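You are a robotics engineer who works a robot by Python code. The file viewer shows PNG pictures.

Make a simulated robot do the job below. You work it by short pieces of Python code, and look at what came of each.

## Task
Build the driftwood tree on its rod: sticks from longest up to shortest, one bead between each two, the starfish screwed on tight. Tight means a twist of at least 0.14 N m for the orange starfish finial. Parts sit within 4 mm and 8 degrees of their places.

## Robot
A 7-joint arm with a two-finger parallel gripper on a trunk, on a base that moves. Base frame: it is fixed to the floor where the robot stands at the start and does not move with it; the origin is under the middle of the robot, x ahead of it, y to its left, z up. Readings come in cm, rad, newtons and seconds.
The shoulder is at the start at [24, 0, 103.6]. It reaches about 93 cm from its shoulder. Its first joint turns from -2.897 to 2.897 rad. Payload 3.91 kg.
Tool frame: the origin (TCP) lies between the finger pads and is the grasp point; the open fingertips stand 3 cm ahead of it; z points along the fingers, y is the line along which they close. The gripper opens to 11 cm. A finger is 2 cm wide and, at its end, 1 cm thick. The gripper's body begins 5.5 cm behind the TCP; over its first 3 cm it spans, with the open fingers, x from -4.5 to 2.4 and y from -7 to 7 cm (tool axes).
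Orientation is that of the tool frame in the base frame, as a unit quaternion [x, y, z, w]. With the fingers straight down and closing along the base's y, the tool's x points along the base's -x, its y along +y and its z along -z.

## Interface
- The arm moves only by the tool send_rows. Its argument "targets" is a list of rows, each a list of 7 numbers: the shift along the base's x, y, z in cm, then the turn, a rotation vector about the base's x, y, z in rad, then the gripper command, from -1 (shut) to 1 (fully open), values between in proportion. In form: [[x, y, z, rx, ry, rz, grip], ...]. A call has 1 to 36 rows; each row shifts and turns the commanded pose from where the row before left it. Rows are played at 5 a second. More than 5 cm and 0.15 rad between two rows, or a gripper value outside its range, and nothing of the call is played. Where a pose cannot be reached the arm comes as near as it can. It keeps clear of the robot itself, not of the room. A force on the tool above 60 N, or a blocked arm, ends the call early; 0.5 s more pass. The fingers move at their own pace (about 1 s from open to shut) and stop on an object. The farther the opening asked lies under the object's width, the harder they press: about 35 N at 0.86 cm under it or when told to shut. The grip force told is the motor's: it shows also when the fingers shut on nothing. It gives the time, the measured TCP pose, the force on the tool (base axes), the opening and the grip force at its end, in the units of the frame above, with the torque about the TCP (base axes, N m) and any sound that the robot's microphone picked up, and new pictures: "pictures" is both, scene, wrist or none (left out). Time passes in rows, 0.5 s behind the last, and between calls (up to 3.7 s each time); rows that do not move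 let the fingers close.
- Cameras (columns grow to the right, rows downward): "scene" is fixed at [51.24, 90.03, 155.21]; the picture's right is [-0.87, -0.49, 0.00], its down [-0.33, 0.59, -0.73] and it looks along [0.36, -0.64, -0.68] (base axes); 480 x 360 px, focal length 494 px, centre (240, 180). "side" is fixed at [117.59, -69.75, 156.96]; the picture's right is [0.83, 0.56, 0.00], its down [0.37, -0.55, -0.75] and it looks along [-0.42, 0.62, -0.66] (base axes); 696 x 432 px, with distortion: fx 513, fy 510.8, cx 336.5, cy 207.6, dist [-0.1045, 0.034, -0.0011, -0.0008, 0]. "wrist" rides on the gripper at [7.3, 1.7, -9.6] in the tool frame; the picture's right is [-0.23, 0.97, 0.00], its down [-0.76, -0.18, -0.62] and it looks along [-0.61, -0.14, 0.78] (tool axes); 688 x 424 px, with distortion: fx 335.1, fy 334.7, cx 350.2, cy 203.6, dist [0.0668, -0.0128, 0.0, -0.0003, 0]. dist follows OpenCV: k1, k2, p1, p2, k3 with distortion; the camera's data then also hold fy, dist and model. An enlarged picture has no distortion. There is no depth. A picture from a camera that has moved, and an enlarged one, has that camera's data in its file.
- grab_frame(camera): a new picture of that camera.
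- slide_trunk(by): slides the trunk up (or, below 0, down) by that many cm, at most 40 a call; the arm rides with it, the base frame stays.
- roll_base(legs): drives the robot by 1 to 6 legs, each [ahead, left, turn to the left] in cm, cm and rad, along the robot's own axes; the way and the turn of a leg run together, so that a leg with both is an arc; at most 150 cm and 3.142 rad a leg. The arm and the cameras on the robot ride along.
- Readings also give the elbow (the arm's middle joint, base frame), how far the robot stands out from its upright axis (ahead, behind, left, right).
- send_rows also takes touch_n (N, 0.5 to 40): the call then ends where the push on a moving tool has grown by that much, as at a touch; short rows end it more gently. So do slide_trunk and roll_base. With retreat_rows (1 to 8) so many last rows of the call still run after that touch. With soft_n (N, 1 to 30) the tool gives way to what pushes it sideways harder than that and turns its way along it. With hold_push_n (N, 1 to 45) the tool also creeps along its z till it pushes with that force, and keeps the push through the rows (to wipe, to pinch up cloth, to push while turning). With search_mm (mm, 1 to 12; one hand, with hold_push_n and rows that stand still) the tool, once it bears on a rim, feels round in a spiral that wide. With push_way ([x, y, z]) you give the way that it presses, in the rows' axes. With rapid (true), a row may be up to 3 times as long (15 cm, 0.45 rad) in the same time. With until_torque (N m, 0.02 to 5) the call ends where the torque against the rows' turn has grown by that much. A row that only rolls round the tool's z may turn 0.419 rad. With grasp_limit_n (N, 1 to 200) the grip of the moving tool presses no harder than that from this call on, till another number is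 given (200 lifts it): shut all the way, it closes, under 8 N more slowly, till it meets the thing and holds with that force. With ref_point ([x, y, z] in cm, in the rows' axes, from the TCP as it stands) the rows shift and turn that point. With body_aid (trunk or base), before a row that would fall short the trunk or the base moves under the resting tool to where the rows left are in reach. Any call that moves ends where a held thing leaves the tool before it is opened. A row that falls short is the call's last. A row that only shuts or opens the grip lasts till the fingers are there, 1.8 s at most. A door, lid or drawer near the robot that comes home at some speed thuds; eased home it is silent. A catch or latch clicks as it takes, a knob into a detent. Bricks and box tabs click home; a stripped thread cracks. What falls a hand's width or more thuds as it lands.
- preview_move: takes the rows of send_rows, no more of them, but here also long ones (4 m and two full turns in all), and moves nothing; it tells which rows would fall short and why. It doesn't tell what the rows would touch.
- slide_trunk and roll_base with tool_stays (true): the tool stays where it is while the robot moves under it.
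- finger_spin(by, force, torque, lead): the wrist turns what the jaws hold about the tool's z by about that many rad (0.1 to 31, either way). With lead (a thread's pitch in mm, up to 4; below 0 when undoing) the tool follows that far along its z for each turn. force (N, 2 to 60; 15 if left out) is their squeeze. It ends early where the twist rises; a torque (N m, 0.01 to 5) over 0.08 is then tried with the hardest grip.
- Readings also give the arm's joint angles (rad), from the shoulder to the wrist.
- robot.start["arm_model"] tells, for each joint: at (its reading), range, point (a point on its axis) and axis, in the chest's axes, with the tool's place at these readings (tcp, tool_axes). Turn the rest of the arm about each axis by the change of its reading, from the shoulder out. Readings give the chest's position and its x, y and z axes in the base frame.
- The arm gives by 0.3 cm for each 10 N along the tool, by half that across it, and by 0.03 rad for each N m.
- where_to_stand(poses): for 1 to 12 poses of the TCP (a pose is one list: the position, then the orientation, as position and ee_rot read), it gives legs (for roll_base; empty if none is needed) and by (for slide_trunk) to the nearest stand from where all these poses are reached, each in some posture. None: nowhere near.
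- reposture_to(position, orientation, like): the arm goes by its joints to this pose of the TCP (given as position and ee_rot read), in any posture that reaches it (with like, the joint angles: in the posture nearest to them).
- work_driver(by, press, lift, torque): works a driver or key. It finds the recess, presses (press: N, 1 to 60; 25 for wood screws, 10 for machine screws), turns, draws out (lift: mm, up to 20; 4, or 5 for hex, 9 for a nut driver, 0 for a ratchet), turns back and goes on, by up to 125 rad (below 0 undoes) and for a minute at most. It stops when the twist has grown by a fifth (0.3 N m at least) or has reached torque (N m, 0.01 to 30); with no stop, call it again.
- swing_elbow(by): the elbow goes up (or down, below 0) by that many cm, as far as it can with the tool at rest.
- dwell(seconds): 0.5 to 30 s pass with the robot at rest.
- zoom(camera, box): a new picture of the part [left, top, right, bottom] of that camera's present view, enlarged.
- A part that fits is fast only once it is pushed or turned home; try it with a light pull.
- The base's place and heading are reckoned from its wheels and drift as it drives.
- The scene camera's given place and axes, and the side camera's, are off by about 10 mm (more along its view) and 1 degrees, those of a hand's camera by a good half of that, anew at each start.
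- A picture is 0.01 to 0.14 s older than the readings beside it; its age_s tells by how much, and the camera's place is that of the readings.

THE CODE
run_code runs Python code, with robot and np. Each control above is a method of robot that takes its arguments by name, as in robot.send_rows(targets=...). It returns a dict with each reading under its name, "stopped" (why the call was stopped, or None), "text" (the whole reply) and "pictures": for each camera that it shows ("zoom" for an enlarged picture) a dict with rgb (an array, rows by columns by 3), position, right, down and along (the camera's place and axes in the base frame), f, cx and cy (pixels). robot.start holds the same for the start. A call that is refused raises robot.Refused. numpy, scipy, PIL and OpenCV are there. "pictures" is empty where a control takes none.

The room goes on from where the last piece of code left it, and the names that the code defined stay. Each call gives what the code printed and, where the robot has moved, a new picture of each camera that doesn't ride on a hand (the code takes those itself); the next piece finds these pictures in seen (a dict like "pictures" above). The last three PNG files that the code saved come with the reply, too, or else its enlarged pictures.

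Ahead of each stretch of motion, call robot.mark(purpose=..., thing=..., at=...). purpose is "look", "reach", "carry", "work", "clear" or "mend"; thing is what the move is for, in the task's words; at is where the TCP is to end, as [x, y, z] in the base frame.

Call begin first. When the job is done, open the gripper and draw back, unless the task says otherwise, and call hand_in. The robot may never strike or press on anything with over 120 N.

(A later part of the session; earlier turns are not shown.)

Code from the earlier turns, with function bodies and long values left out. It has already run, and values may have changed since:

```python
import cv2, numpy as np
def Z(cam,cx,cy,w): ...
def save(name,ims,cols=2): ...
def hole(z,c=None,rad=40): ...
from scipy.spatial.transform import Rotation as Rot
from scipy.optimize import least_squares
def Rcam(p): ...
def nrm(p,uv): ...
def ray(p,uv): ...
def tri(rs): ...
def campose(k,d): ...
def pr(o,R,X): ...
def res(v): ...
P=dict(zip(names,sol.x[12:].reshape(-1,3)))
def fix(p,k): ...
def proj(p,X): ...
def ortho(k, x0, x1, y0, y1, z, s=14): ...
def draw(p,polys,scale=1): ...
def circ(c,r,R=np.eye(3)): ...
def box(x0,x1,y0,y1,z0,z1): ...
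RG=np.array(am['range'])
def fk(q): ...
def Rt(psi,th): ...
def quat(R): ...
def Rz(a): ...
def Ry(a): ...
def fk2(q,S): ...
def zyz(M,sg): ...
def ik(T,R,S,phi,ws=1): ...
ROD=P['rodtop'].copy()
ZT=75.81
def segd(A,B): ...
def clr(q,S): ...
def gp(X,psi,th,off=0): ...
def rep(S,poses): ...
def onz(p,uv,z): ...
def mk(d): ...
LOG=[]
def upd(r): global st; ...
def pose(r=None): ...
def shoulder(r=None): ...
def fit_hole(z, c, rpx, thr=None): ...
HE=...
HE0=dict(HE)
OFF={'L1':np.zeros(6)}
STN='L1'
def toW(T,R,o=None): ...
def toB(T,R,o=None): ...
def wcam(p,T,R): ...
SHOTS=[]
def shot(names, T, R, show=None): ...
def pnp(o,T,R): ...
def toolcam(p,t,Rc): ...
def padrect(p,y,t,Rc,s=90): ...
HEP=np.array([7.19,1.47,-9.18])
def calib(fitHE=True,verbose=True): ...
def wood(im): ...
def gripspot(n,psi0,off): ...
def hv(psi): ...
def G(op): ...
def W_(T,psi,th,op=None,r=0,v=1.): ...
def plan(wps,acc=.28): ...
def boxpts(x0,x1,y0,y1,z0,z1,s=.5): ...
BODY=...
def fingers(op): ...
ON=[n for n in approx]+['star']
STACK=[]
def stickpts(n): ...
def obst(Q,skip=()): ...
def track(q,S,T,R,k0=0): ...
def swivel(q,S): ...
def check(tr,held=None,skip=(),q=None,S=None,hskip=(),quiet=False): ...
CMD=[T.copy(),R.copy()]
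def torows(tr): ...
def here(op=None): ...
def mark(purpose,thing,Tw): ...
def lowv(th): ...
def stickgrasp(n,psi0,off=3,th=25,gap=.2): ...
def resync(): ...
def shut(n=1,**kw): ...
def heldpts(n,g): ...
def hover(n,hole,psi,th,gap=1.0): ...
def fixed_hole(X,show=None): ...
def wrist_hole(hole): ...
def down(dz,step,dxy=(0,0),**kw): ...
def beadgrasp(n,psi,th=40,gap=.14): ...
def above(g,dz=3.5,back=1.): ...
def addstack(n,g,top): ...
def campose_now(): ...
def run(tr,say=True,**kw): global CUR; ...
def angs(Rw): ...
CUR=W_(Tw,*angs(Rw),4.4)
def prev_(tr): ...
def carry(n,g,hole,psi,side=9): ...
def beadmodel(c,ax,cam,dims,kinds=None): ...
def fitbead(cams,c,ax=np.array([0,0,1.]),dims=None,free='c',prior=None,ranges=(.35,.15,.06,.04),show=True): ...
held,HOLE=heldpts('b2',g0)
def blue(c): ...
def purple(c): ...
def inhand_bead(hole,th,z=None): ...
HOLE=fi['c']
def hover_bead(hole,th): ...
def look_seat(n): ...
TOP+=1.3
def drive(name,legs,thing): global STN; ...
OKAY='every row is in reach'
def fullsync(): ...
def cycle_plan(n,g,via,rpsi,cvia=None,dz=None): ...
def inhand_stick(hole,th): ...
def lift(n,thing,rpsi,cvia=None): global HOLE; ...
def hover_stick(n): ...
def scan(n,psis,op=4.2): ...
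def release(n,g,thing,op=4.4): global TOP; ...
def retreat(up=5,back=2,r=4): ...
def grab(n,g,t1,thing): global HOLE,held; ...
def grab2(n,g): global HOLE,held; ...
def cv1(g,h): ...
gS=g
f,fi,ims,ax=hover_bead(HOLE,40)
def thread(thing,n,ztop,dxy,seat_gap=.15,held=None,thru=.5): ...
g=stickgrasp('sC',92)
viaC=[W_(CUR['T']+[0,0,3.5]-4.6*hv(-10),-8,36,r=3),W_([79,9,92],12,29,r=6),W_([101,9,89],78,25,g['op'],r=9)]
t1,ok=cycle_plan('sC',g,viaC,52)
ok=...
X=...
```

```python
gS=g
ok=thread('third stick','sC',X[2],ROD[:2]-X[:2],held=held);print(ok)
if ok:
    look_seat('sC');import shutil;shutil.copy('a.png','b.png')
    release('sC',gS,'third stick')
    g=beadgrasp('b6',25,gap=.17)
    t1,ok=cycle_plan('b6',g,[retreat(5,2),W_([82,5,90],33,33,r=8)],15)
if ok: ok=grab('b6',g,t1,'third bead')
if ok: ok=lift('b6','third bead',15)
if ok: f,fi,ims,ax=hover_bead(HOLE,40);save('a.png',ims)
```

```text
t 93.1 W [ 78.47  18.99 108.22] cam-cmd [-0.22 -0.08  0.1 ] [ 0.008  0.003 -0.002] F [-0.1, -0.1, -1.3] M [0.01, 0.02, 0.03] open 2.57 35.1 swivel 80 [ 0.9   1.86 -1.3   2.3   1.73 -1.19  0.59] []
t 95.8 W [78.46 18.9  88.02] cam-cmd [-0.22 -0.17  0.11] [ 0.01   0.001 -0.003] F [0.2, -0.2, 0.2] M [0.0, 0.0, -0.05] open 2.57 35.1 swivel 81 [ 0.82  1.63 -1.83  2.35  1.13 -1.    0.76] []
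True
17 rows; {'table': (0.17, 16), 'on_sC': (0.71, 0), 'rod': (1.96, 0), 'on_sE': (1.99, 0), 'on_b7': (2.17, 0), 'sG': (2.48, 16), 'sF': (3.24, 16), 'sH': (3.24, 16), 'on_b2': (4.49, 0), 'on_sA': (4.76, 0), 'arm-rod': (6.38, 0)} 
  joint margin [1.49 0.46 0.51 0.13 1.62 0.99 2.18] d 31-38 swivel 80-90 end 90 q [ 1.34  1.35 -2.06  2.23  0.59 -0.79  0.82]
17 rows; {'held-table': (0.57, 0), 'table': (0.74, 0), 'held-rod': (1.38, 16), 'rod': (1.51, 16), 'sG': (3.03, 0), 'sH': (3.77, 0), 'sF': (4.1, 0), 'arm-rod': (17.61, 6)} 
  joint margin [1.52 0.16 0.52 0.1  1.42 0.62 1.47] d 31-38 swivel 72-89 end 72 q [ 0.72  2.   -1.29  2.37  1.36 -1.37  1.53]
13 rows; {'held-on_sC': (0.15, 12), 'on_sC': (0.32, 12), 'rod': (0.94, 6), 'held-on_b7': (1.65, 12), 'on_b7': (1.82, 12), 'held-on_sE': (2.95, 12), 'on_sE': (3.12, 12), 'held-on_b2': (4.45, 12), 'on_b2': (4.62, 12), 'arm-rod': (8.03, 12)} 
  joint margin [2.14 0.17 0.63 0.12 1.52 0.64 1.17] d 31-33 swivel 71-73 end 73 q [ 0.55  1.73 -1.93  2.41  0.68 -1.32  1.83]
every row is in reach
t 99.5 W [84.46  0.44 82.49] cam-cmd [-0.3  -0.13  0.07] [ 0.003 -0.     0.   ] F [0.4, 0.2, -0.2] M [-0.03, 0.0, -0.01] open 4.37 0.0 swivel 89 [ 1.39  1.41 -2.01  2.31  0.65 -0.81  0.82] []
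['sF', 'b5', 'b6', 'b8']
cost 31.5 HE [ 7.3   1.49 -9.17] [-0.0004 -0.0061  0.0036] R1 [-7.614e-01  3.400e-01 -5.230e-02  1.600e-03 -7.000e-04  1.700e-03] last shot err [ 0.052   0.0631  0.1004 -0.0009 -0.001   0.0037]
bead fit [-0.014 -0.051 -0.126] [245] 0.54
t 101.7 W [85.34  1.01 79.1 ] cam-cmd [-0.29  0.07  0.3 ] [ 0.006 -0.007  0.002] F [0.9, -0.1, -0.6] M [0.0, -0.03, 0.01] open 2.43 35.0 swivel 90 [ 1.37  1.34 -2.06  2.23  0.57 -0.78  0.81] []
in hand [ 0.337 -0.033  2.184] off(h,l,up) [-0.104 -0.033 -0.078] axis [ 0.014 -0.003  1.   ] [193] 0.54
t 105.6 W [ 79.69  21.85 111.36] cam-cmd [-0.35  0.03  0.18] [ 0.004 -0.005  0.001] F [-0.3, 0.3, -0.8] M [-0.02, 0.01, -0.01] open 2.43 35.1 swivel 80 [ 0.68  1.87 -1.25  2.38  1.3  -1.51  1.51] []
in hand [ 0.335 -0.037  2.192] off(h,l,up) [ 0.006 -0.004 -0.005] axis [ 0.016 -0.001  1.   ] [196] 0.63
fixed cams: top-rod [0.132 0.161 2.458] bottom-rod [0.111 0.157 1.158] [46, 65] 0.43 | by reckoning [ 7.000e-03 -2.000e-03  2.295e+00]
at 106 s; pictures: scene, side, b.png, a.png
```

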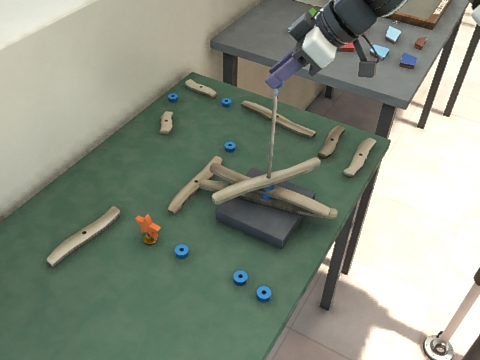

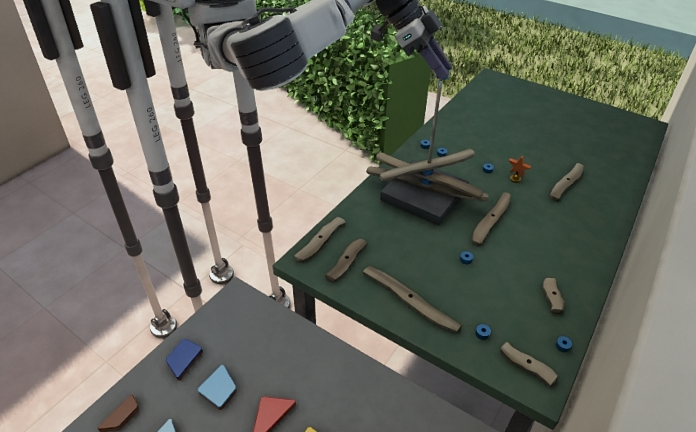

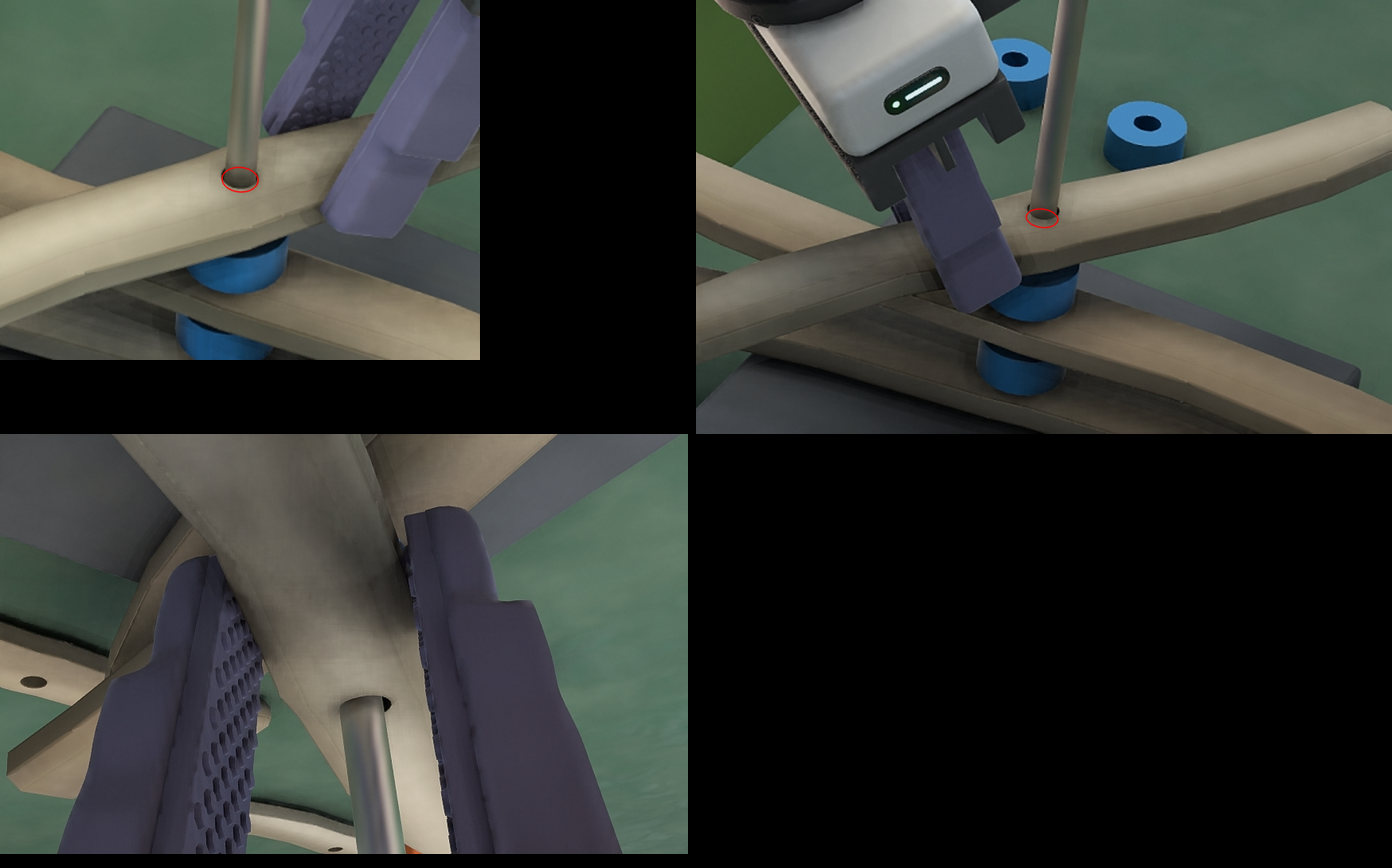

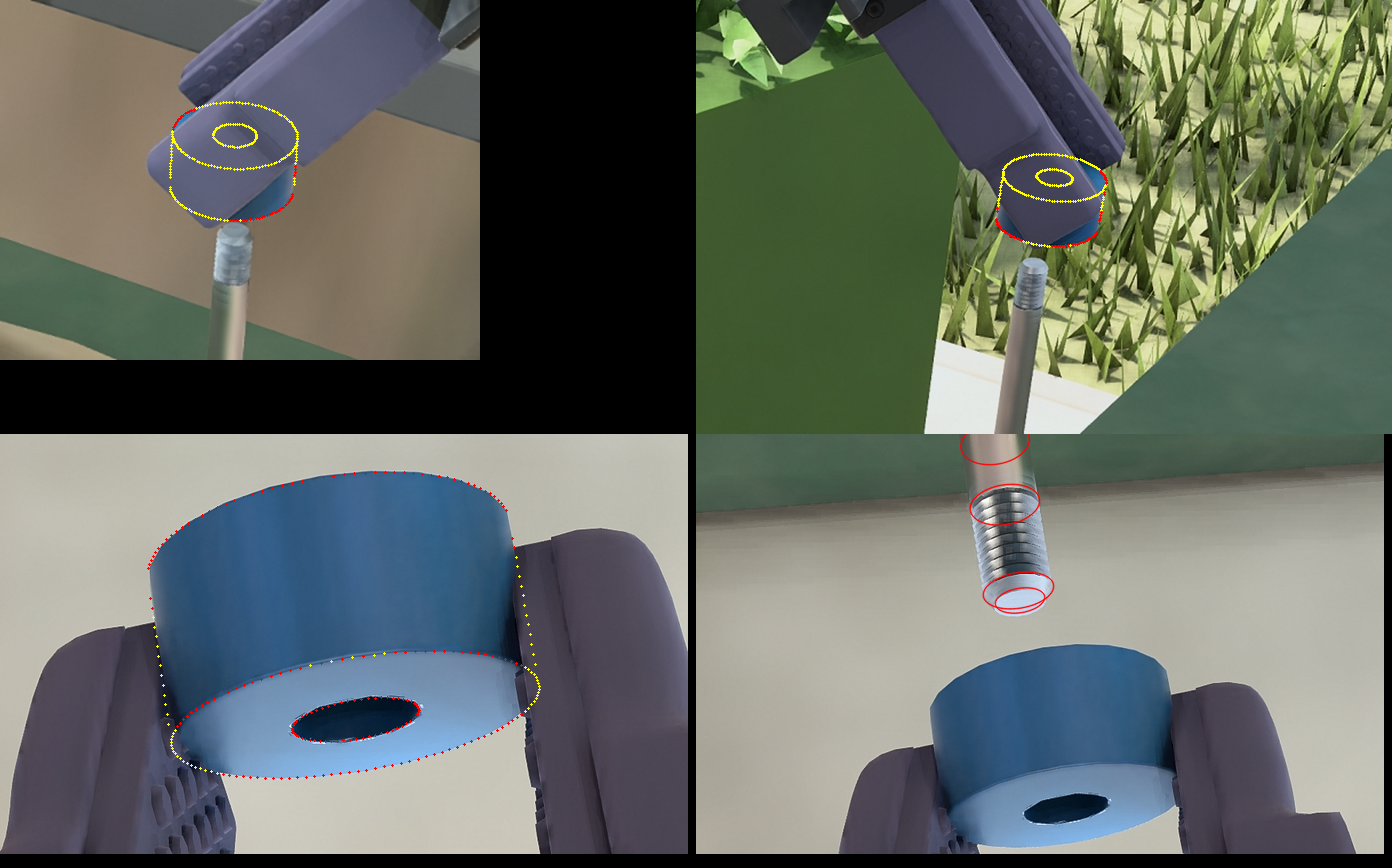

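```python
def seatpic(n):
    look_seat(n);shutil.copy('a.png','b.png')
gS=g
ok=thread('third bead','b6',f['c'][2],ROD[:2]-(f['c']-.65*ax)[:2],held=held);print(ok)
if ok:
    seatpic('b6');release('b6',gS,'third bead')
    g=stickgrasp('sF',-10);print(g)
    t1,ok=cycle_plan('sF',g,[W_(CUR['T']+[0,0,3]-4.3*hv(15),15,37,r=3),W_([79.5,9,93],8,31,r=6),W_([88,-6,89],-10,26,g['op'],r=7)],-5)
if ok: ok=grab('sF',g,t1,'fourth stick')
if ok: ok=lift('sF','fourth stick',-5)
if ok: X=hover_stick('sF')
```

```text
t 107.5 W [ 79.42  21.64 108.31] cam-cmd [-0.5  -0.02  0.08] [ 0.005 -0.005  0.002] F [-0.3, -1.0, -0.1] M [0.0, 0.0, 0.04] open 2.43 34.7 swivel 81 [ 0.68  1.83 -1.33  2.42  1.22 -1.49  1.55] []
t 109.9 W [79.61 21.6  89.28] cam-cmd [-0.31 -0.07 -0.03] [ 0.007 -0.004  0.002] F [-1.9, 3.6, 1.8] M [0.07, -0.02, 0.02] open 2.43 35.4 swivel 82 [ 0.6   1.59 -1.91  2.42  0.61 -1.4   1.74] []
True
{'T': array([89.90923065, -7.79237219, 79.15154162]), 'psi': np.float64(-13.0), 'th': 25, 'op': np.float64(5.691823485113604), 'r': 0, 'v': 1.0}
20 rows; {'table': (0.2, 19), 'on_sC': (0.6, 0), 'on_b6': (0.77, 0), 'rod': (1.46, 0), 'on_b7': (2.26, 0), 'on_sE': (3.4, 0), 'on_b2': (4.96, 0), 'arm-rod': (8.49, 0)} 
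  joint margin [1.67 0.45 0.55 0.02 1.84 0.56 1.26] d 28-44 swivel 76-82 end 77 q [ 1.15  1.54 -2.02  2.03  0.88 -1.05  1.36]
18 rows; {'held-table': (0.58, 0), 'table': (0.78, 0), 'held-rod': (1.46, 17), 'rod': (2.66, 17), 'held-b8': (2.87, 0), 'held-sG': (3.25, 1), 'arm-rod': (16.07, 7)} 
  joint margin [1.69 0.01 0.56 0.27 1.09 0.49 1.22] d 36-44 swivel 64-77 end 64 q [ 0.59  2.14 -1.35  2.22  1.72 -1.47  1.78]
12 rows; {'held-on_b6': (0.19, 11), 'on_b6': (1.41, 11), 'held-on_sC': (1.45, 11), 'rod': (1.65, 6), 'on_sC': (1.73, 11), 'held-on_b7': (2.96, 11), 'on_b7': (3.87, 11), 'held-on_sE': (4.25, 11), 'on_sE': (4.45, 11), 'arm-rod': (6.19, 11)} 
  joint margin [2.27 0.03 0.67 0.24 1.15 0.55 0.91] d 35-38 swivel 63-64 end 64 q [ 0.39  1.92 -1.9   2.31  1.2  -1.3   2.1 ]
every row is in reach
t 114.9 W [88.53 -7.62 83.79] cam-cmd [-0.41 -0.05  0.14] [ 0.002 -0.009 -0.003] F [-0.4, -0.7, 0.0] M [0.01, 0.04, -0.02] open 5.71 0.2 swivel 77 [ 1.2   1.61 -1.95  2.13  0.93 -1.09  1.38] []
['sF', 'sJ', 'b8']
cost 34.6 HE [ 7.31  1.5  -9.17] [-0.0008 -0.0066  0.0039] R1 [-0.7577  0.3432 -0.0462  0.0013 -0.0011  0.0019] last shot err [ 0.0176  0.0275  0.0698  0.0002 -0.0066  0.0004]
t 117.4 W [89.52 -7.87 79.31] cam-cmd [-0.37 -0.05  0.23] [ 0.001 -0.01  -0.006] F [0.2, -0.6, 0.2] M [0.02, -0.02, 0.01] open 2.6 34.9 swivel 77 [ 1.16  1.54 -2.02  2.04  0.85 -1.05  1.38] []
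in hand [-2.444  0.     3.175] off(h,l,up) [-0.245  0.027  0.   ] ellipse [ 51.2 116.5] 82.3 0.26
t 121.4 W [ 77.25  22.46 111.52] cam-cmd [-0.35  0.07  0.19] [ 0.003 -0.01  -0.01 ] F [-0.4, 0.5, 0.1] M [-0.03, 0.04, 0.04] open 2.6 35.1 swivel 77 [ 0.54  1.95 -1.28  2.22  1.61 -1.67  1.82] []
in hand [-2.448e+00 -1.000e-03  3.176e+00] off(h,l,up) [ 0.004 -0.002 -0.   ] ellipse [ 51.1 117.1] 82.4 0.25
fixed cams [np.True_, np.True_] top-rod [0.361 0.127 2.623] [0.019 0.019] | by reckoning [ 4.0e-03 -2.0e-03  2.5e+00]
at 121 s; pictures: scene, side, b.png, a.png
```

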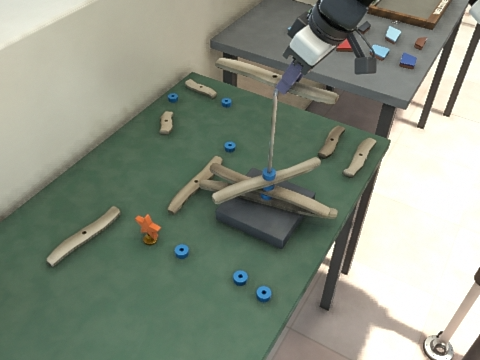

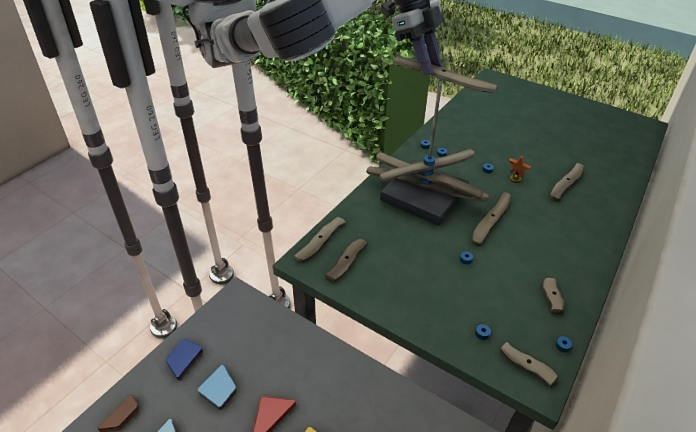

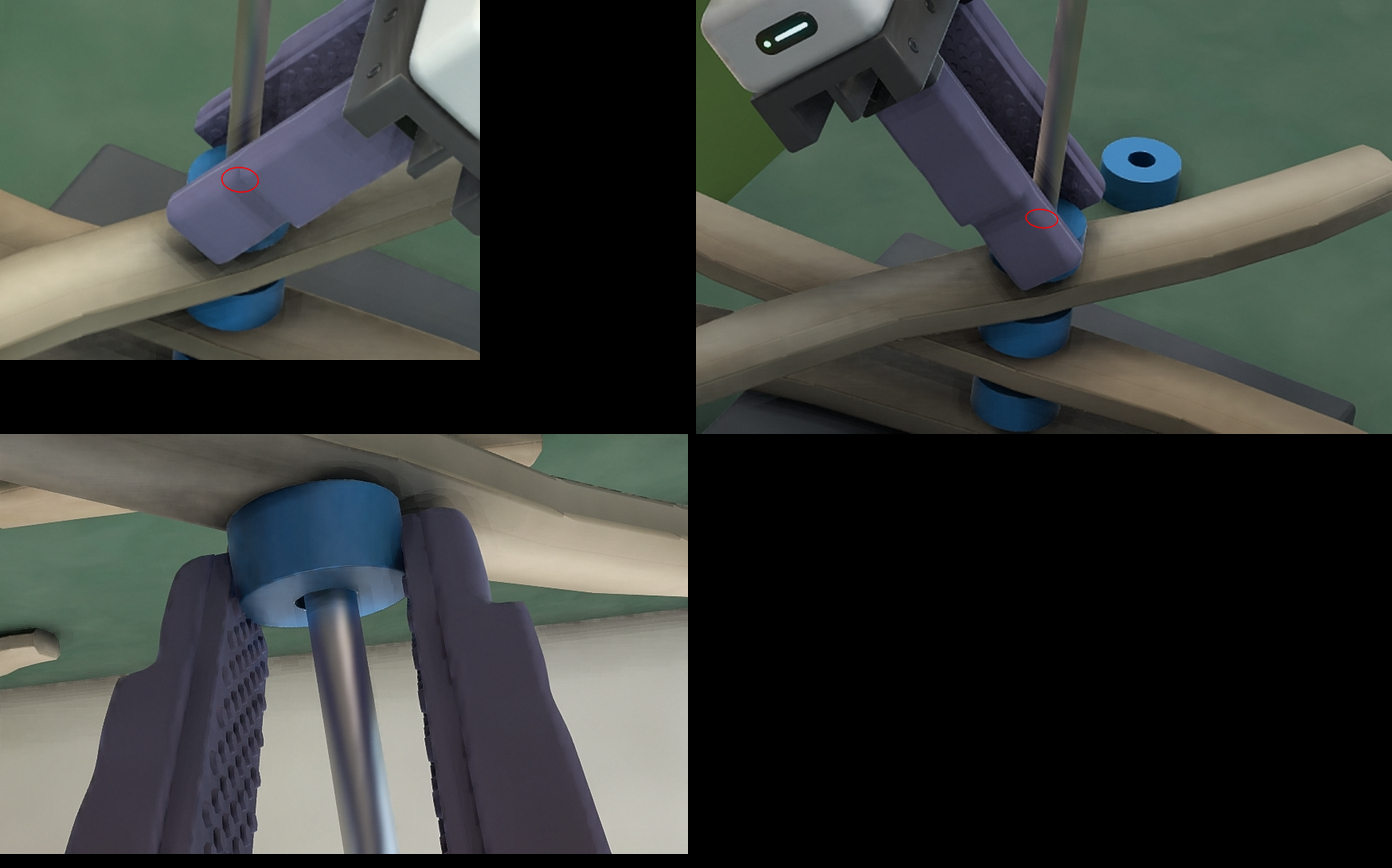

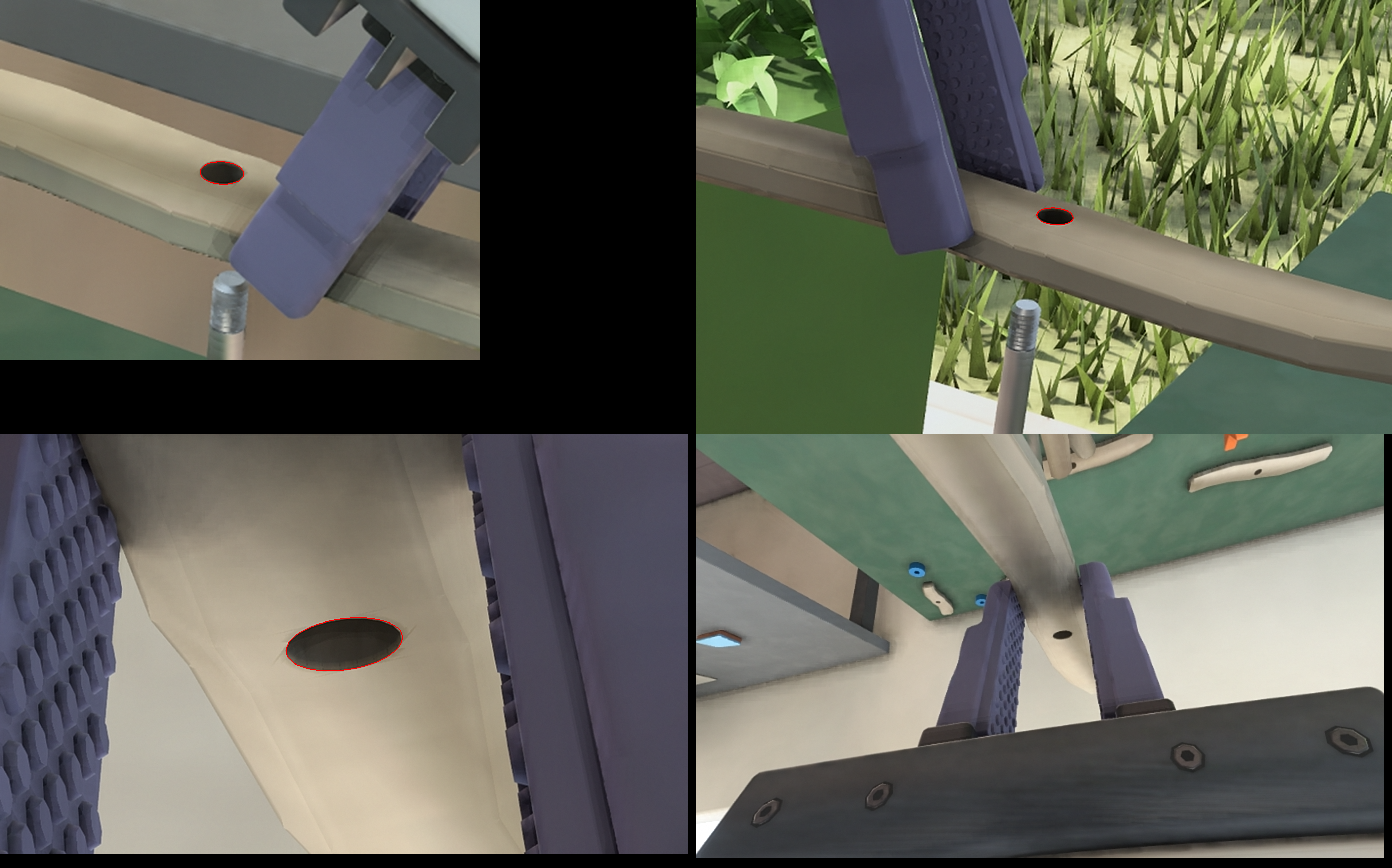

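```python
def down(dz,step,dxy=(0,0),**kw):
    T0_=CUR['T'].copy();zs_=[]
    if np.hypot(*dxy)>.03 and dz>1.6: zs_=[.15,.4]
    z0=zs_[-1] if zs_ else 0;n=int(np.ceil((dz-z0)/step));zs_+=list(np.linspace(z0,dz,n+1)[1:])
    return run([W_(T0_+[dxy[0],dxy[1],-z],CUR['psi'],CUR['th'],CUR['op']) for z in zs_],**kw)
gS=g
ok=thread('fourth stick','sF',X[2],ROD[:2]-X[:2],held=held);print(ok)
if ok:
    seatpic('sF');release('sF',gS,'fourth stick')
    pl=[np.c_[np.vstack([xy,xy[:1]]),np.full(len(xy)+1,top-.75)] for n,xy,top in STACK if n[0]=='s']
    save('a.png',[draw(fix(Z('scene',245,195,200),'scene'),pl,1.45),draw(fix(Z('side',440,185,190),'side'),pl)])
```

```text
t 123.7 W [ 76.98  22.24 108.32] cam-cmd [-0.26 -0.03  0.1 ] [ 0.002 -0.011 -0.009] F [0.6, 0.6, 0.0] M [0.0, -0.01, 0.02] open 2.6 35.1 swivel 76 [ 0.54  1.92 -1.34  2.27  1.55 -1.64  1.86] []
t 126.2 W [76.84 22.3  90.9 ] cam-cmd [-0.41  0.03  0.1 ] [ 0.003 -0.011 -0.007] F [0.0, 0.2, -0.3] M [-0.01, -0.03, -0.02] open 2.6 34.9 swivel 77 [ 0.44  1.72 -1.8   2.33  1.11 -1.49  2.05] []
True
at 127 s; pictures: scene, side, b.png, a.png
```

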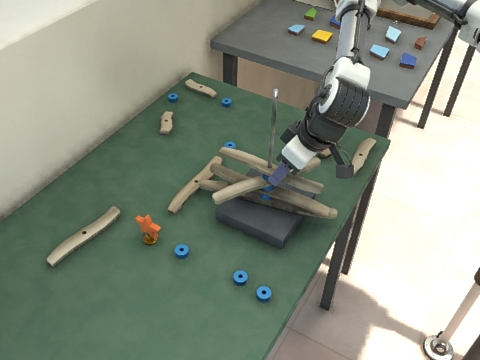

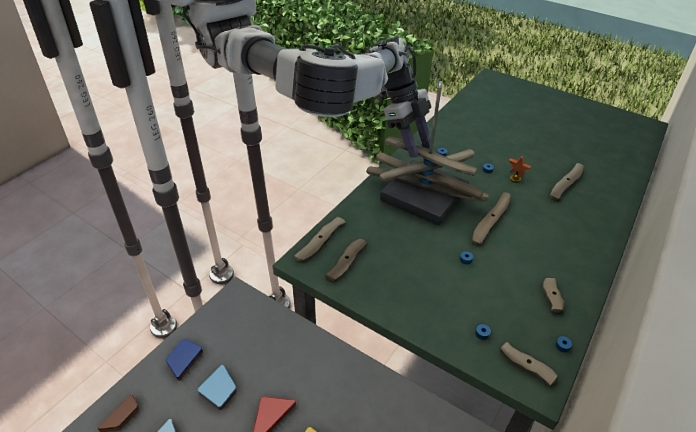

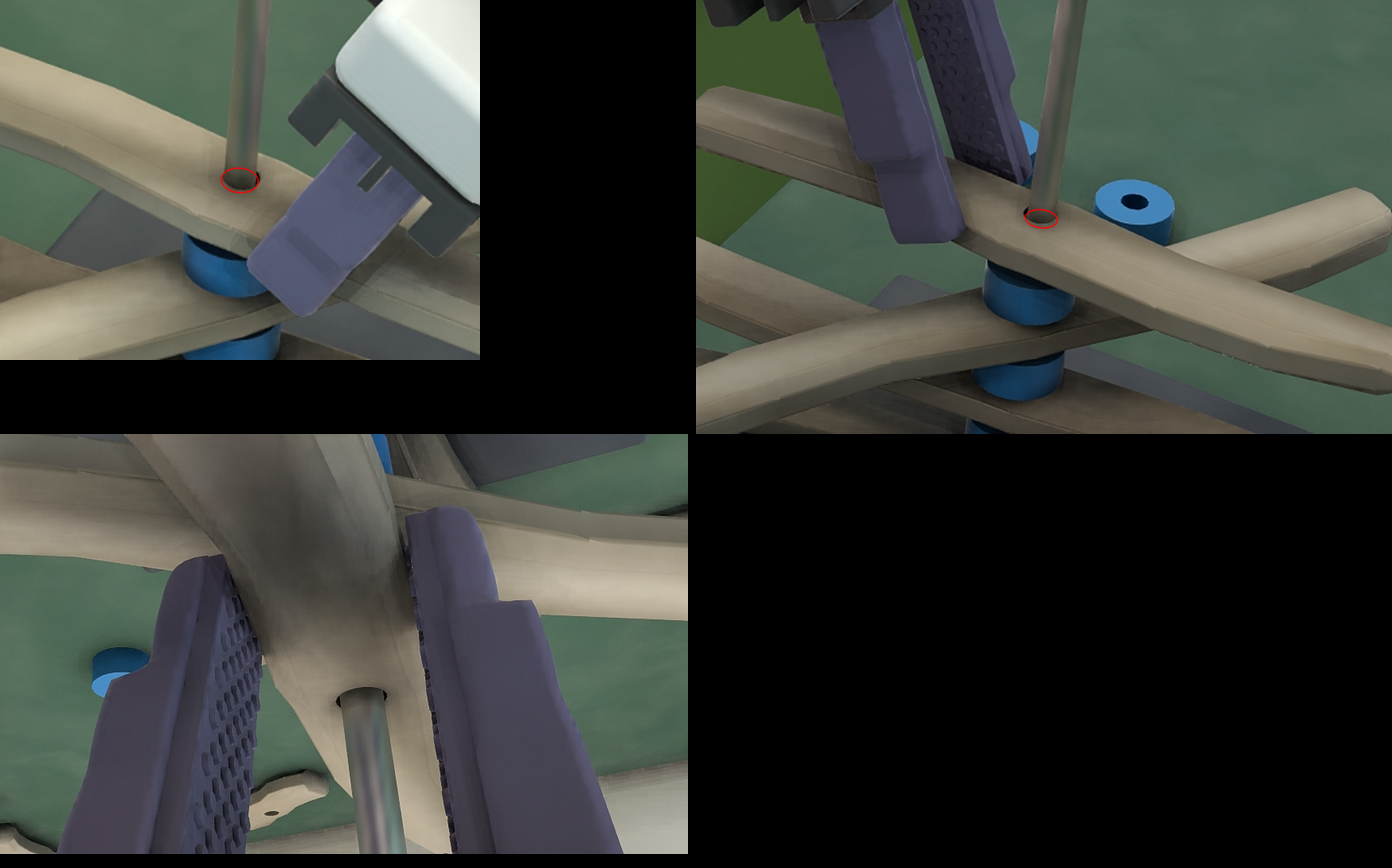

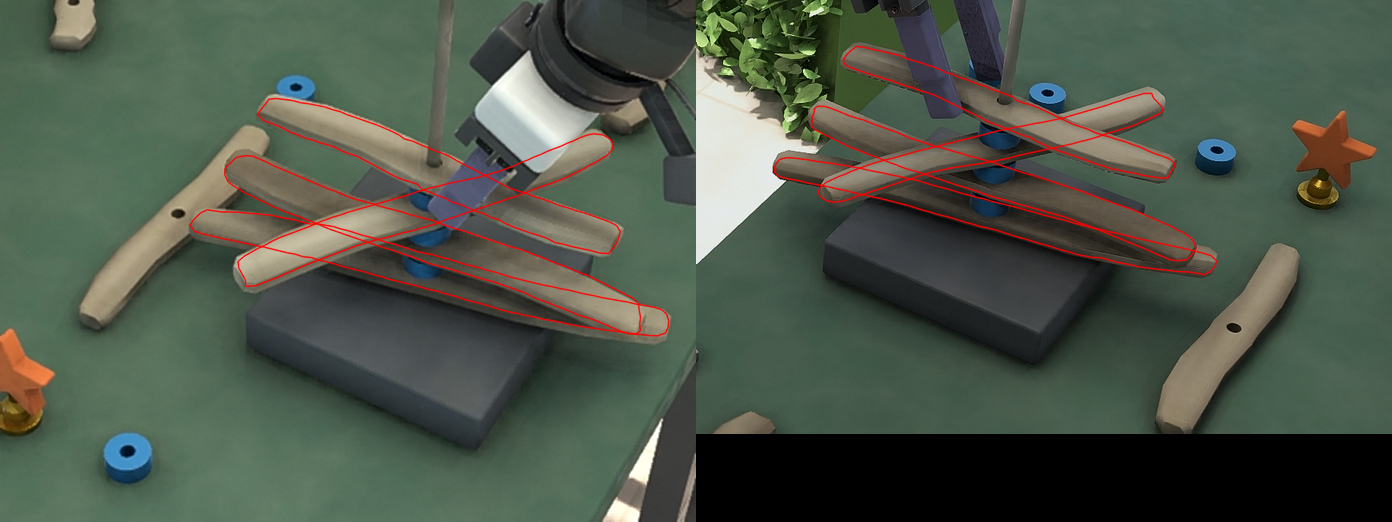

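```python
def stickgrasp(n,psi0,off=3,th=25,gap=.2):
    psi,c,wd,_=gripspot(n,psi0,off);t=np.radians(th)
    lo=-np.cos(t)+3*np.sin(t)-.55*np.tan(t);hi=min(-np.cos(t)+3*np.sin(t)+.55/max(np.tan(t),1e-3),np.cos(t)+3*np.sin(t));hc=(lo+hi)/2
    T=P[n]-(off+hc)*hv(psi)+c*hv(psi+90);T[2]=ZT+gap+lowv(th);return W_(T,psi,th,min(wd,3.1)+2.2)
def gclear(n,g,op=None):
    d={}
    for dz in(0,2,4,7,10):
        for k,v in obst(g['T']+[0,0,dz]+np.vstack([BODY,fingers(op or g['op'])])@Rt(g['psi'],g['th']).T,(n,)).items(): d[k]=min(v,d.get(k,99))
    d.pop('table');return {a:round(float(d[a]),2) for a in sorted(d,key=d.get)[:3]}
for off in(5,6,7,8):
    for th in(5,12):
        g=stickgrasp('sD',-90,off,th);print(off,th,np.round(gripspot('sD',-90,off),2),gclear('sD',g,4.6))
for n,ps in(('b4',(15,30,45,60)),('b3',(-15,0,15,30)),('b1',(-45,-30,-15,0))):
    for psi in ps: print(n,psi,gclear(n,beadgrasp(n,psi)))
g=stickgrasp('sB',-100);print(g,gclear('sB',g))
S=[46,61,114.3]
d=mk(dict(sB=-104,b1=-20,b3=15,b4=45,star=0,rod=0));gd=stickgrasp('sD',-90,7,10);d['sD']=(gd['T'],Rt(gd['psi'],10));rep(np.array(S),d)
```

```text
5 5 [-89.     0.43   2.82   2.62] {'on_sA': 1.02, 'on_sE': 2.68, 'on_sF': 3.22}
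5 12 [-89.     0.43   2.82   2.62] {'on_sA': 1.0, 'star': 2.23, 'on_sC': 3.23}
6 5 [-88.     0.54   2.73   1.97] {'on_sA': 1.95, 'on_sC': 3.2, 'star': 3.34}
6 12 [-88.     0.54   2.73   1.97] {'on_sA': 1.93, 'star': 2.04, 'on_sC': 3.19}
7 5 [-85.     0.88   2.71   5.69] {'on_sA': 2.81, 'on_sC': 3.06, 'star': 3.16}
7 12 [-85.     0.88   2.71   5.69] {'star': 2.04, 'on_sA': 2.79, 'on_sC': 3.06}
8 5 [-83.     1.13   2.64  13.65] {'on_sC': 2.98, 'star': 3.16, 'on_sA': 3.72}
8 12 [-83.     1.13   2.64  13.65] {'star': 2.04, 'on_sC': 2.98, 'on_sA': 3.7}
b4 15 {'b3': 2.3, 'base': 6.73, 'b1': 9.0}
b4 30 {'b3': 1.56, 'base': 4.84, 'on_sE': 8.01}
b4 45 {'b3': 0.94, 'base': 3.25, 'on_sF': 6.3}
b4 60 {'b3': 0.77, 'base': 3.29, 'on_sF': 3.45}
b3 -15 {'b4': 2.75, 'base': 6.76, 'b1': 9.0}
b3 0 {'b4': 2.58, 'base': 4.92, 'b1': 9.0}
b3 15 {'b4': 2.06, 'base': 3.21, 'on_sF': 8.02}
b3 30 {'b4': 1.49, 'base': 2.73, 'on_sF': 5.87}
b1 -45 {'star': 1.35, 'on_sC': 4.97, 'b3': 4.98}
b1 -30 {'star': 2.11, 'on_sC': 4.29, 'b3': 5.54}
b1 -15 {'on_sC': 2.32, 'star': 2.76, 'b3': 3.7}
b1 0 {'on_sC': 0.84, 'b3': 2.51, 'b4': 3.41}
{'T': array([110.55000976,  51.25219533,  79.15154162]), 'psi': np.float64(-104.0), 'th': 25, 'op': np.float64(5.2685276325493655), 'r': 0, 'v': 1.0} {'wall': 7.83, 'b1': 9.0, 'star': 10.06}
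sB        d=68.9    J5    J3    J3   31.1  29.0  27.7  27.3  29.0
b1        d=39.7    J3    J3    J3   19.7  20.3  21.3  22.3  24.0
b3        d=35.8    J3    J3    J3   23.4  23.4  23.4  23.4  23.4
b4        d=39.1    J3    J3    J3   21.9  21.9  21.9  21.9  21.9
star      d=56.6    J3    J3    J3   17.5  15.0  13.2  13.0  15.2
rb80      d=47.1    J3    J3    J3   14.6  14.6  14.6  14.6  14.6
rs80      d=47.0    J3    J3    J3   12.6  12.6  12.6  12.6  12.6
rb95      d=44.1    J2    J3    J2    J2   15.6  15.6  15.6  15.6
rs95      d=45.0    J2    J3    J2    J2   15.2  15.2  15.2  15.2
rb109     d=45.6    J2    J2    J2    J2    J2   24.3  24.3  24.3
rs109     d=47.5    J2    J2    J2    J2    J2   25.9  25.9  25.7
rstar     d=56.6    J2    J3    J2    J2    J2   28.4  27.4   J6 
sD        d=60.6    J3    J3    J3   12.5  10.7  10.0  10.1  11.9
at 127 s; pictures: none, as the robot has not moved
```

```python
def arcleg(goal):
    b=np.array(st['robot x, y, heading']);bw=toW(np.r_[b[:2],90],np.eye(3))[0][:2];th=goal[2]-b[2]
    d=Rz(-b[2])[:2,:2]@(np.array(goal[:2])-bw)
    V=np.array([[np.sin(th)/th,-(1-np.cos(th))/th],[(1-np.cos(th))/th,np.sin(th)/th]]) if abs(th)>1e-4 else np.eye(2)
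    return [*map(float,np.linalg.solve(V,d)),float(th)]
def check_drive(leg,p,q):
    b=np.array(st['robot x, y, heading']);bw=np.r_[toW(np.r_[b[:2],90],np.eye(3))[0][:2],0];S=toW(shoulder(),np.eye(3))[0];best={}
    for f in np.linspace(0,1,40):
        th=leg[2]*f+1e-9;V=np.array([[np.sin(th)/th,-(1-np.cos(th))/th],[(1-np.cos(th))/th,np.sin(th)/th]]);o=bw+np.r_[Rz(b[2])[:2,:2]@V@np.array(leg[:2])*f,0];Q=Rz(th)
        m=lambda X:o+(X-bw)@Q.T
        d=obst(m(p['T']+np.vstack([BODY,fingers(p['op'])])@Rt(p['psi'],p['th']).T));qq=q.copy();qq[0]-=b[2]
        _,_,E,Wr,_=fk2(qq,S);d['arm-rod']=min(segd(m(S),m(E)),segd(m(E),m(Wr)))-6.4
        for k,v in d.items(): best[k]=min(v,best.get(k,99))
    print({a:round(float(best[a]),1) for a in sorted(best,key=best.get)[:4]},'end',m(p['T']).round(1));return min(best.values()),m(p['T'])
def drive(name,leg,thing,at):
    global STN
    mark('reach',thing,at)
    b0=np.array(st['robot x, y, heading']);Tb,Rb,_=campose_now();r=upd(robot.roll_base(legs=[leg]));b1=np.array(r['robot x, y, heading'])
    Tc,Rc,_=campose_now();dy=Rot.from_matrix(Rc@Rb.T).as_rotvec()[2];Q=Rz(dy)
    Tn=np.r_[b1[:2],0]+Q@(CMD[0]-np.r_[b0[:2],0])
    print(r['stopped'],b1,'turn',round(dy,4),'pred-cam',(Tn-Tc).round(2),'pred-read',(Tn-pose()[0]).round(2))
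    CMD[:]=[Tn,Q@CMD[1]];OFF[name]=OFF[STN].copy();STN=name;fullsync();LOG[-1]['cam']=(Tc,Rc);return r
tr=plan([here(),retreat(5,1.5),W_([80,6,98],28,32,r=8),W_([72,-10,97],62,40)]);q,best,jm=check(tr);pv=prev_(tr);print(pv)
leg=arcleg([23.5,69.2,-.35]);print(leg);c,end=check_drive(leg,tr[-1],q)
if pv==OKAY and c>3:
    mark('clear','fourth stick',tr[-1]['T']);run(tr)
    c,end=check_drive(leg,CUR,np.array(st['joint angles']))
    if c>3:
        r=drive('L2',leg,'fourth bead',end)
        o=shot(ON[:-1],*CMD,'b.png');print(list(o));calib()
```

```text
16 rows; {'on_sF': (0.48, 0), 'rod': (1.93, 0), 'on_sC': (2.13, 0), 'on_b6': (2.2, 0), 'on_b7': (4.56, 0), 'on_sE': (4.91, 0), 'arm-rod': (6.47, 0)} 
  joint margin [0.92 0.35 0.78 0.02 0.82 0.5  0.98] d 28-35 swivel 75-86 end 86 q [ 1.94  1.62 -1.64  2.37  2.05 -0.96 -0.83]
every row is in reach
[-5.936213247930601, 68.53555633334707, -0.352]
{'on_sF': 5.1, 'rod': 7.3, 'sG': 9.0, 'sH': 9.0} end [70.8 40.1 97. ]
t 130.4 W [ 71.74 -10.06  97.09] cam-cmd [-0.26 -0.05  0.09] [ 0.007  0.001 -0.006] F [0.6, -1.3, -0.6] M [0.03, 0.01, -0.02] open 4.41 0.2 swivel 89 [ 1.95  1.57 -1.64  2.38  2.02 -0.99 -0.8 ] []
{'on_sF': 5.1, 'rod': 7.3, 'sG': 9.0, 'sH': 9.0} end [70.8 40.1 97. ]
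None [24.41  71.25  -0.347] turn -0.3469 pred-cam [ 0.38  0.24 -0.02] pred-read [ 0.25  0.17 -0.14]
[]
cost 34.6 HE [ 7.31  1.5  -9.17] [-0.0008 -0.0066  0.0039] L2 [ 0.     -0.     -0.0565  0.0002  0.0001 -0.    ] last shot err [ 0.0176  0.0274  0.0693  0.0002 -0.0066  0.0004]
at 136 s; pictures: scene, side, b.png
```

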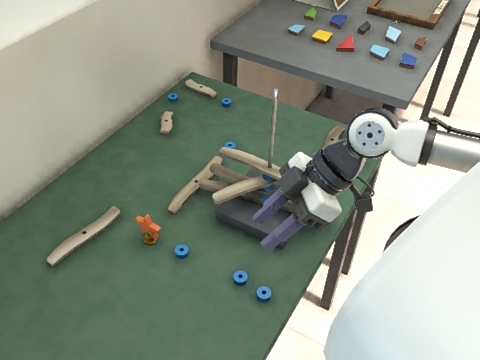

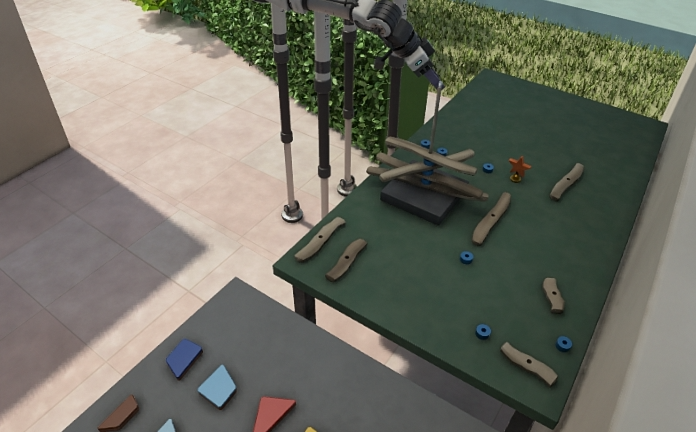

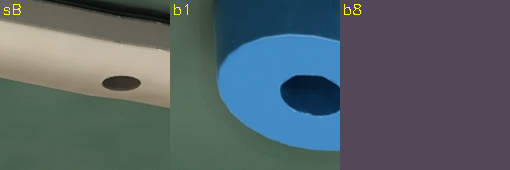

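```python
import inspect
def fit_hole(z,c,rpx,thr=None,k=2.2):
    g=z['rgb'].astype('f4').max(2);H,W=g.shape;rad=int(rpx*k+12)
    x0,y0=max(int(c[0]-rad),0),max(int(c[1]-rad),0)
    sub=cv2.GaussianBlur(g,(0,0),.8)[y0:y0+2*rad,x0:x0+2*rad]
    if sub.size<100: return None
    hi=np.percentile(sub,85);m=(sub<(thr or .6)*hi).astype(np.uint8)
    n,l,s,ce=cv2.connectedComponentsWithStats(m);best=None
    for i in range(1,n):
        if s[i,4]<.12*np.pi*rpx**2 or s[i,4]>1.8*np.pi*rpx**2: continue
        if s[i,0]==0 or s[i,1]==0 or s[i,0]+s[i,2]>=sub.shape[1] or s[i,1]+s[i,3]>=sub.shape[0]: continue
        d=np.hypot(*(ce[i]+[x0,y0]-c))
        if best is None or d<best[0]: best=(d,i)
    if best is None: return fit_hole(z,c,rpx,thr,k+1.5) if k<5 else None
    cs,_=cv2.findContours((l==best[1]).astype(np.uint8),cv2.RETR_EXTERNAL,cv2.CHAIN_APPROX_NONE)
    if len(cs[0])<8: return None
    e=cv2.fitEllipse(cs[0]);pts=cs[0][:,0].astype(float)-e[0]
    a_=np.radians(e[2]);u=pts@np.array([[np.cos(a_),-np.sin(a_)],[np.sin(a_),np.cos(a_)]])/(np.array(e[1])/2)
    err=np.std((np.linalg.norm(u,axis=1)-1))*e[1][0]/2
    return dict(c=np.array([e[0][0]+x0+.5,e[0][1]+y0+.5]),ax=np.array(e[1])+1,ang=e[2],err=err)
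P0={k:v.copy() for k,v in P.items()}
def calib(verbose=True):
    stn=list(OFF);ns=len(stn);sh=[s for s in SHOTS if len(s['o'])>0]
    def f(v):
        t=HEP+v[:3];Rc=Rot.from_rotvec(v[3:6]).as_matrix()@HE0['R'];r=list(v[:3]/.08)+list(v[3:6]/.008)
        for i,k in enumerate(stn):
            o=v[6+6*i:12+6*i];op=v[6*i:6+6*i] if i else np.zeros(6)
            r+=list((o-op)/([1,1,.1,.002,.002,.01] if i else [2,2,.3,.002,.002,.02]))
        for j,s in enumerate(sh):
            e=v[6+6*ns+6*j:12+6*ns+6*j];i=stn.index(s['stn'])
            Tw,Rw=toW(s['T']+e[:3],Rot.from_rotvec(e[3:]).as_matrix()@s['R'],v[6+6*i:12+6*i])
            r+=list(e[:3]/.09)+list(e[3:]/.004)
            for n,u in s['o'].items():
                c=Tw+Rw@t;dd=np.linalg.norm(P[n]-c);r+=list((pr(c,Rw@Rc,P[n])-u)/np.hypot(.0002,.012/dd))
        return np.array(r)
    x0=np.r_[HE['t']-HEP,Rot.from_matrix(HE['R']@HE0['R'].T).as_rotvec(),np.concatenate([OFF[k] for k in stn]),np.zeros(6*len(sh))]
    s=least_squares(f,x0,x_scale=np.tile([.1,.1,.1,.003,.003,.003],len(x0)//6));s=least_squares(f,s.x,loss='soft_l1',f_scale=2,x_scale=np.tile([.1,.1,.1,.003,.003,.003],len(x0)//6));v=s.x
    HE['t']=HEP+v[:3];HE['R']=Rot.from_rotvec(v[3:6]).as_matrix()@HE0['R']
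    for i,k in enumerate(stn): OFF[k]=v[6+6*i:12+6*i]
    if verbose: print('cost %.1f'%s.cost,'HE',HE['t'].round(2),STN,OFF[STN].round(3),'shot err',v[-6:].round(3))
    return v
OFF['L2']=OFF['R1'].copy();SHOTS.pop()
o=shot(ON[:-1],*CMD,'b.png');print(list(o));calib();fullsync();print(CUR,toW(shoulder(),np.eye(3))[0])
_track=track
def check(tr,held=None,skip=(),q=None,S=None,hskip=(),quiet=False):
    q=np.array(st['joint angles']) if q is None else q;S=toW(shoulder(),np.eye(3))[0] if S is None else S
    hd=np.array([st['robot x, y, heading'][2],0,0,0,0,0,0])
    best={};jm=np.full(7,9.);dm=[];sw=[]
    def put(k,v,i):
        if k not in best or v<best[k][0]: best[k]=(v,i)
    for i,p in enumerate(tr):
        for f in((.5,1) if i else (1,)):
            pp=tr[i-1] if i else p
            T=pp['T']+f*(p['T']-pp['T']);R=Rt(pp['psi']+f*(p['psi']-pp['psi']),pp['th']+f*(p['th']-pp['th']))
            op=p['op'] if p['op']>0 else 2.7
            for k,v in obst(T+np.vstack([BODY,fingers(op)])@R.T,skip).items(): put(k,v,i)
            if held is not None:
                for k,v in obst(T+held@R.T,tuple(skip)+tuple(hskip)).items(): put('held-'+k,v,i)
        qq=track(q-hd,S,T,R);s_=np.clip(swivel(qq,S),78,125)
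        qs=[ik(T,R,S,np.radians(a)) for a in(s_,75,90,110)]
        if qs[0] is not None: qq=qs[0];put('arm-rod',min(clr(x,S) for x in qs)-6.4,i)
        else: put('arm-rod',-9,i)
        q=qq+hd;jm=np.minimum(jm,np.minimum(q-RG[:,0],RG[:,1]-q));dm.append(np.linalg.norm(T-20.5*R[:,2]-S));sw.append(swivel(qq,S))
    if not quiet: print(len(tr),'rows;',{k:(round(float(v),2),i) for k,(v,i) in sorted(best.items(),key=lambda x:x[1][0]) if v<3 or k=='arm-rod'},'\n  joint margin',jm.round(2),'d %.0f-%.0f'%(min(dm),max(dm)),'swivel %.0f-%.0f end %.0f'%(min(sw),max(sw),sw[-1]),'q',q.round(2))
    return q,best,jm
_swivel=swivel
g=beadgrasp('b4',35,gap=.17)
t1,ok=cycle_plan('b4',g,[],20)
```

```text
['sB', 'b1']
cost 22.4 HE [ 7.28  1.49 -9.18] L2 [-0.887 -0.461 -0.047  0.002 -0.003 -0.001] shot err [-0.001 -0.006  0.004 -0.    -0.001 -0.001]
{'T': array([70.97677996, 41.80663834, 97.07349494]), 'psi': np.float64(41.95448116994611), 'th': np.float64(40.10575497195087), 'op': 4.4, 'r': 0, 'v': 1.0} [ 45.99459341  62.6762878  114.69535666]
13 rows; {'table': (0.17, 12), 'b3': (1.3, 12), 'arm-rod': (16.93, 1)} 
  joint margin [0.89 0.59 0.47 0.19 0.87 1.03 2.17] d 33-38 swivel 86-88 end 87 q [ 1.94  1.38 -2.1   2.23  1.6  -0.74 -0.83]
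17 rows; {'held-table': (0.58, 0), 'table': (0.75, 0), 'held-rod': (1.38, 16), 'rod': (1.51, 16), 'b3': (1.8, 0), 'held-b3': (2.92, 0), 'arm-rod': (16.25, 5)} 
  joint margin [0.91 0.38 0.48 0.22 0.65 0.85 2.18] d 35-52 swivel 87-89 end 89 q [ 1.67  1.73 -1.4   1.74  2.17 -1.14 -0.66]
11 rows; {'held-on_sF': (0.15, 10), 'on_sF': (0.32, 10), 'rod': (0.94, 5), 'held-on_b6': (1.65, 10), 'on_b6': (1.82, 10), 'held-on_sC': (2.95, 10), 'arm-rod': (8.06, 10)} 
  joint margin [1.18 0.44 0.88 0.77 0.7  0.88 2.24] d 50-52 swivel 89-89 end 89 q [ 1.67  1.5  -1.69  1.78  1.94 -0.91 -0.76]
every row is in reach
at 136 s; pictures: scene, side, b.png
```

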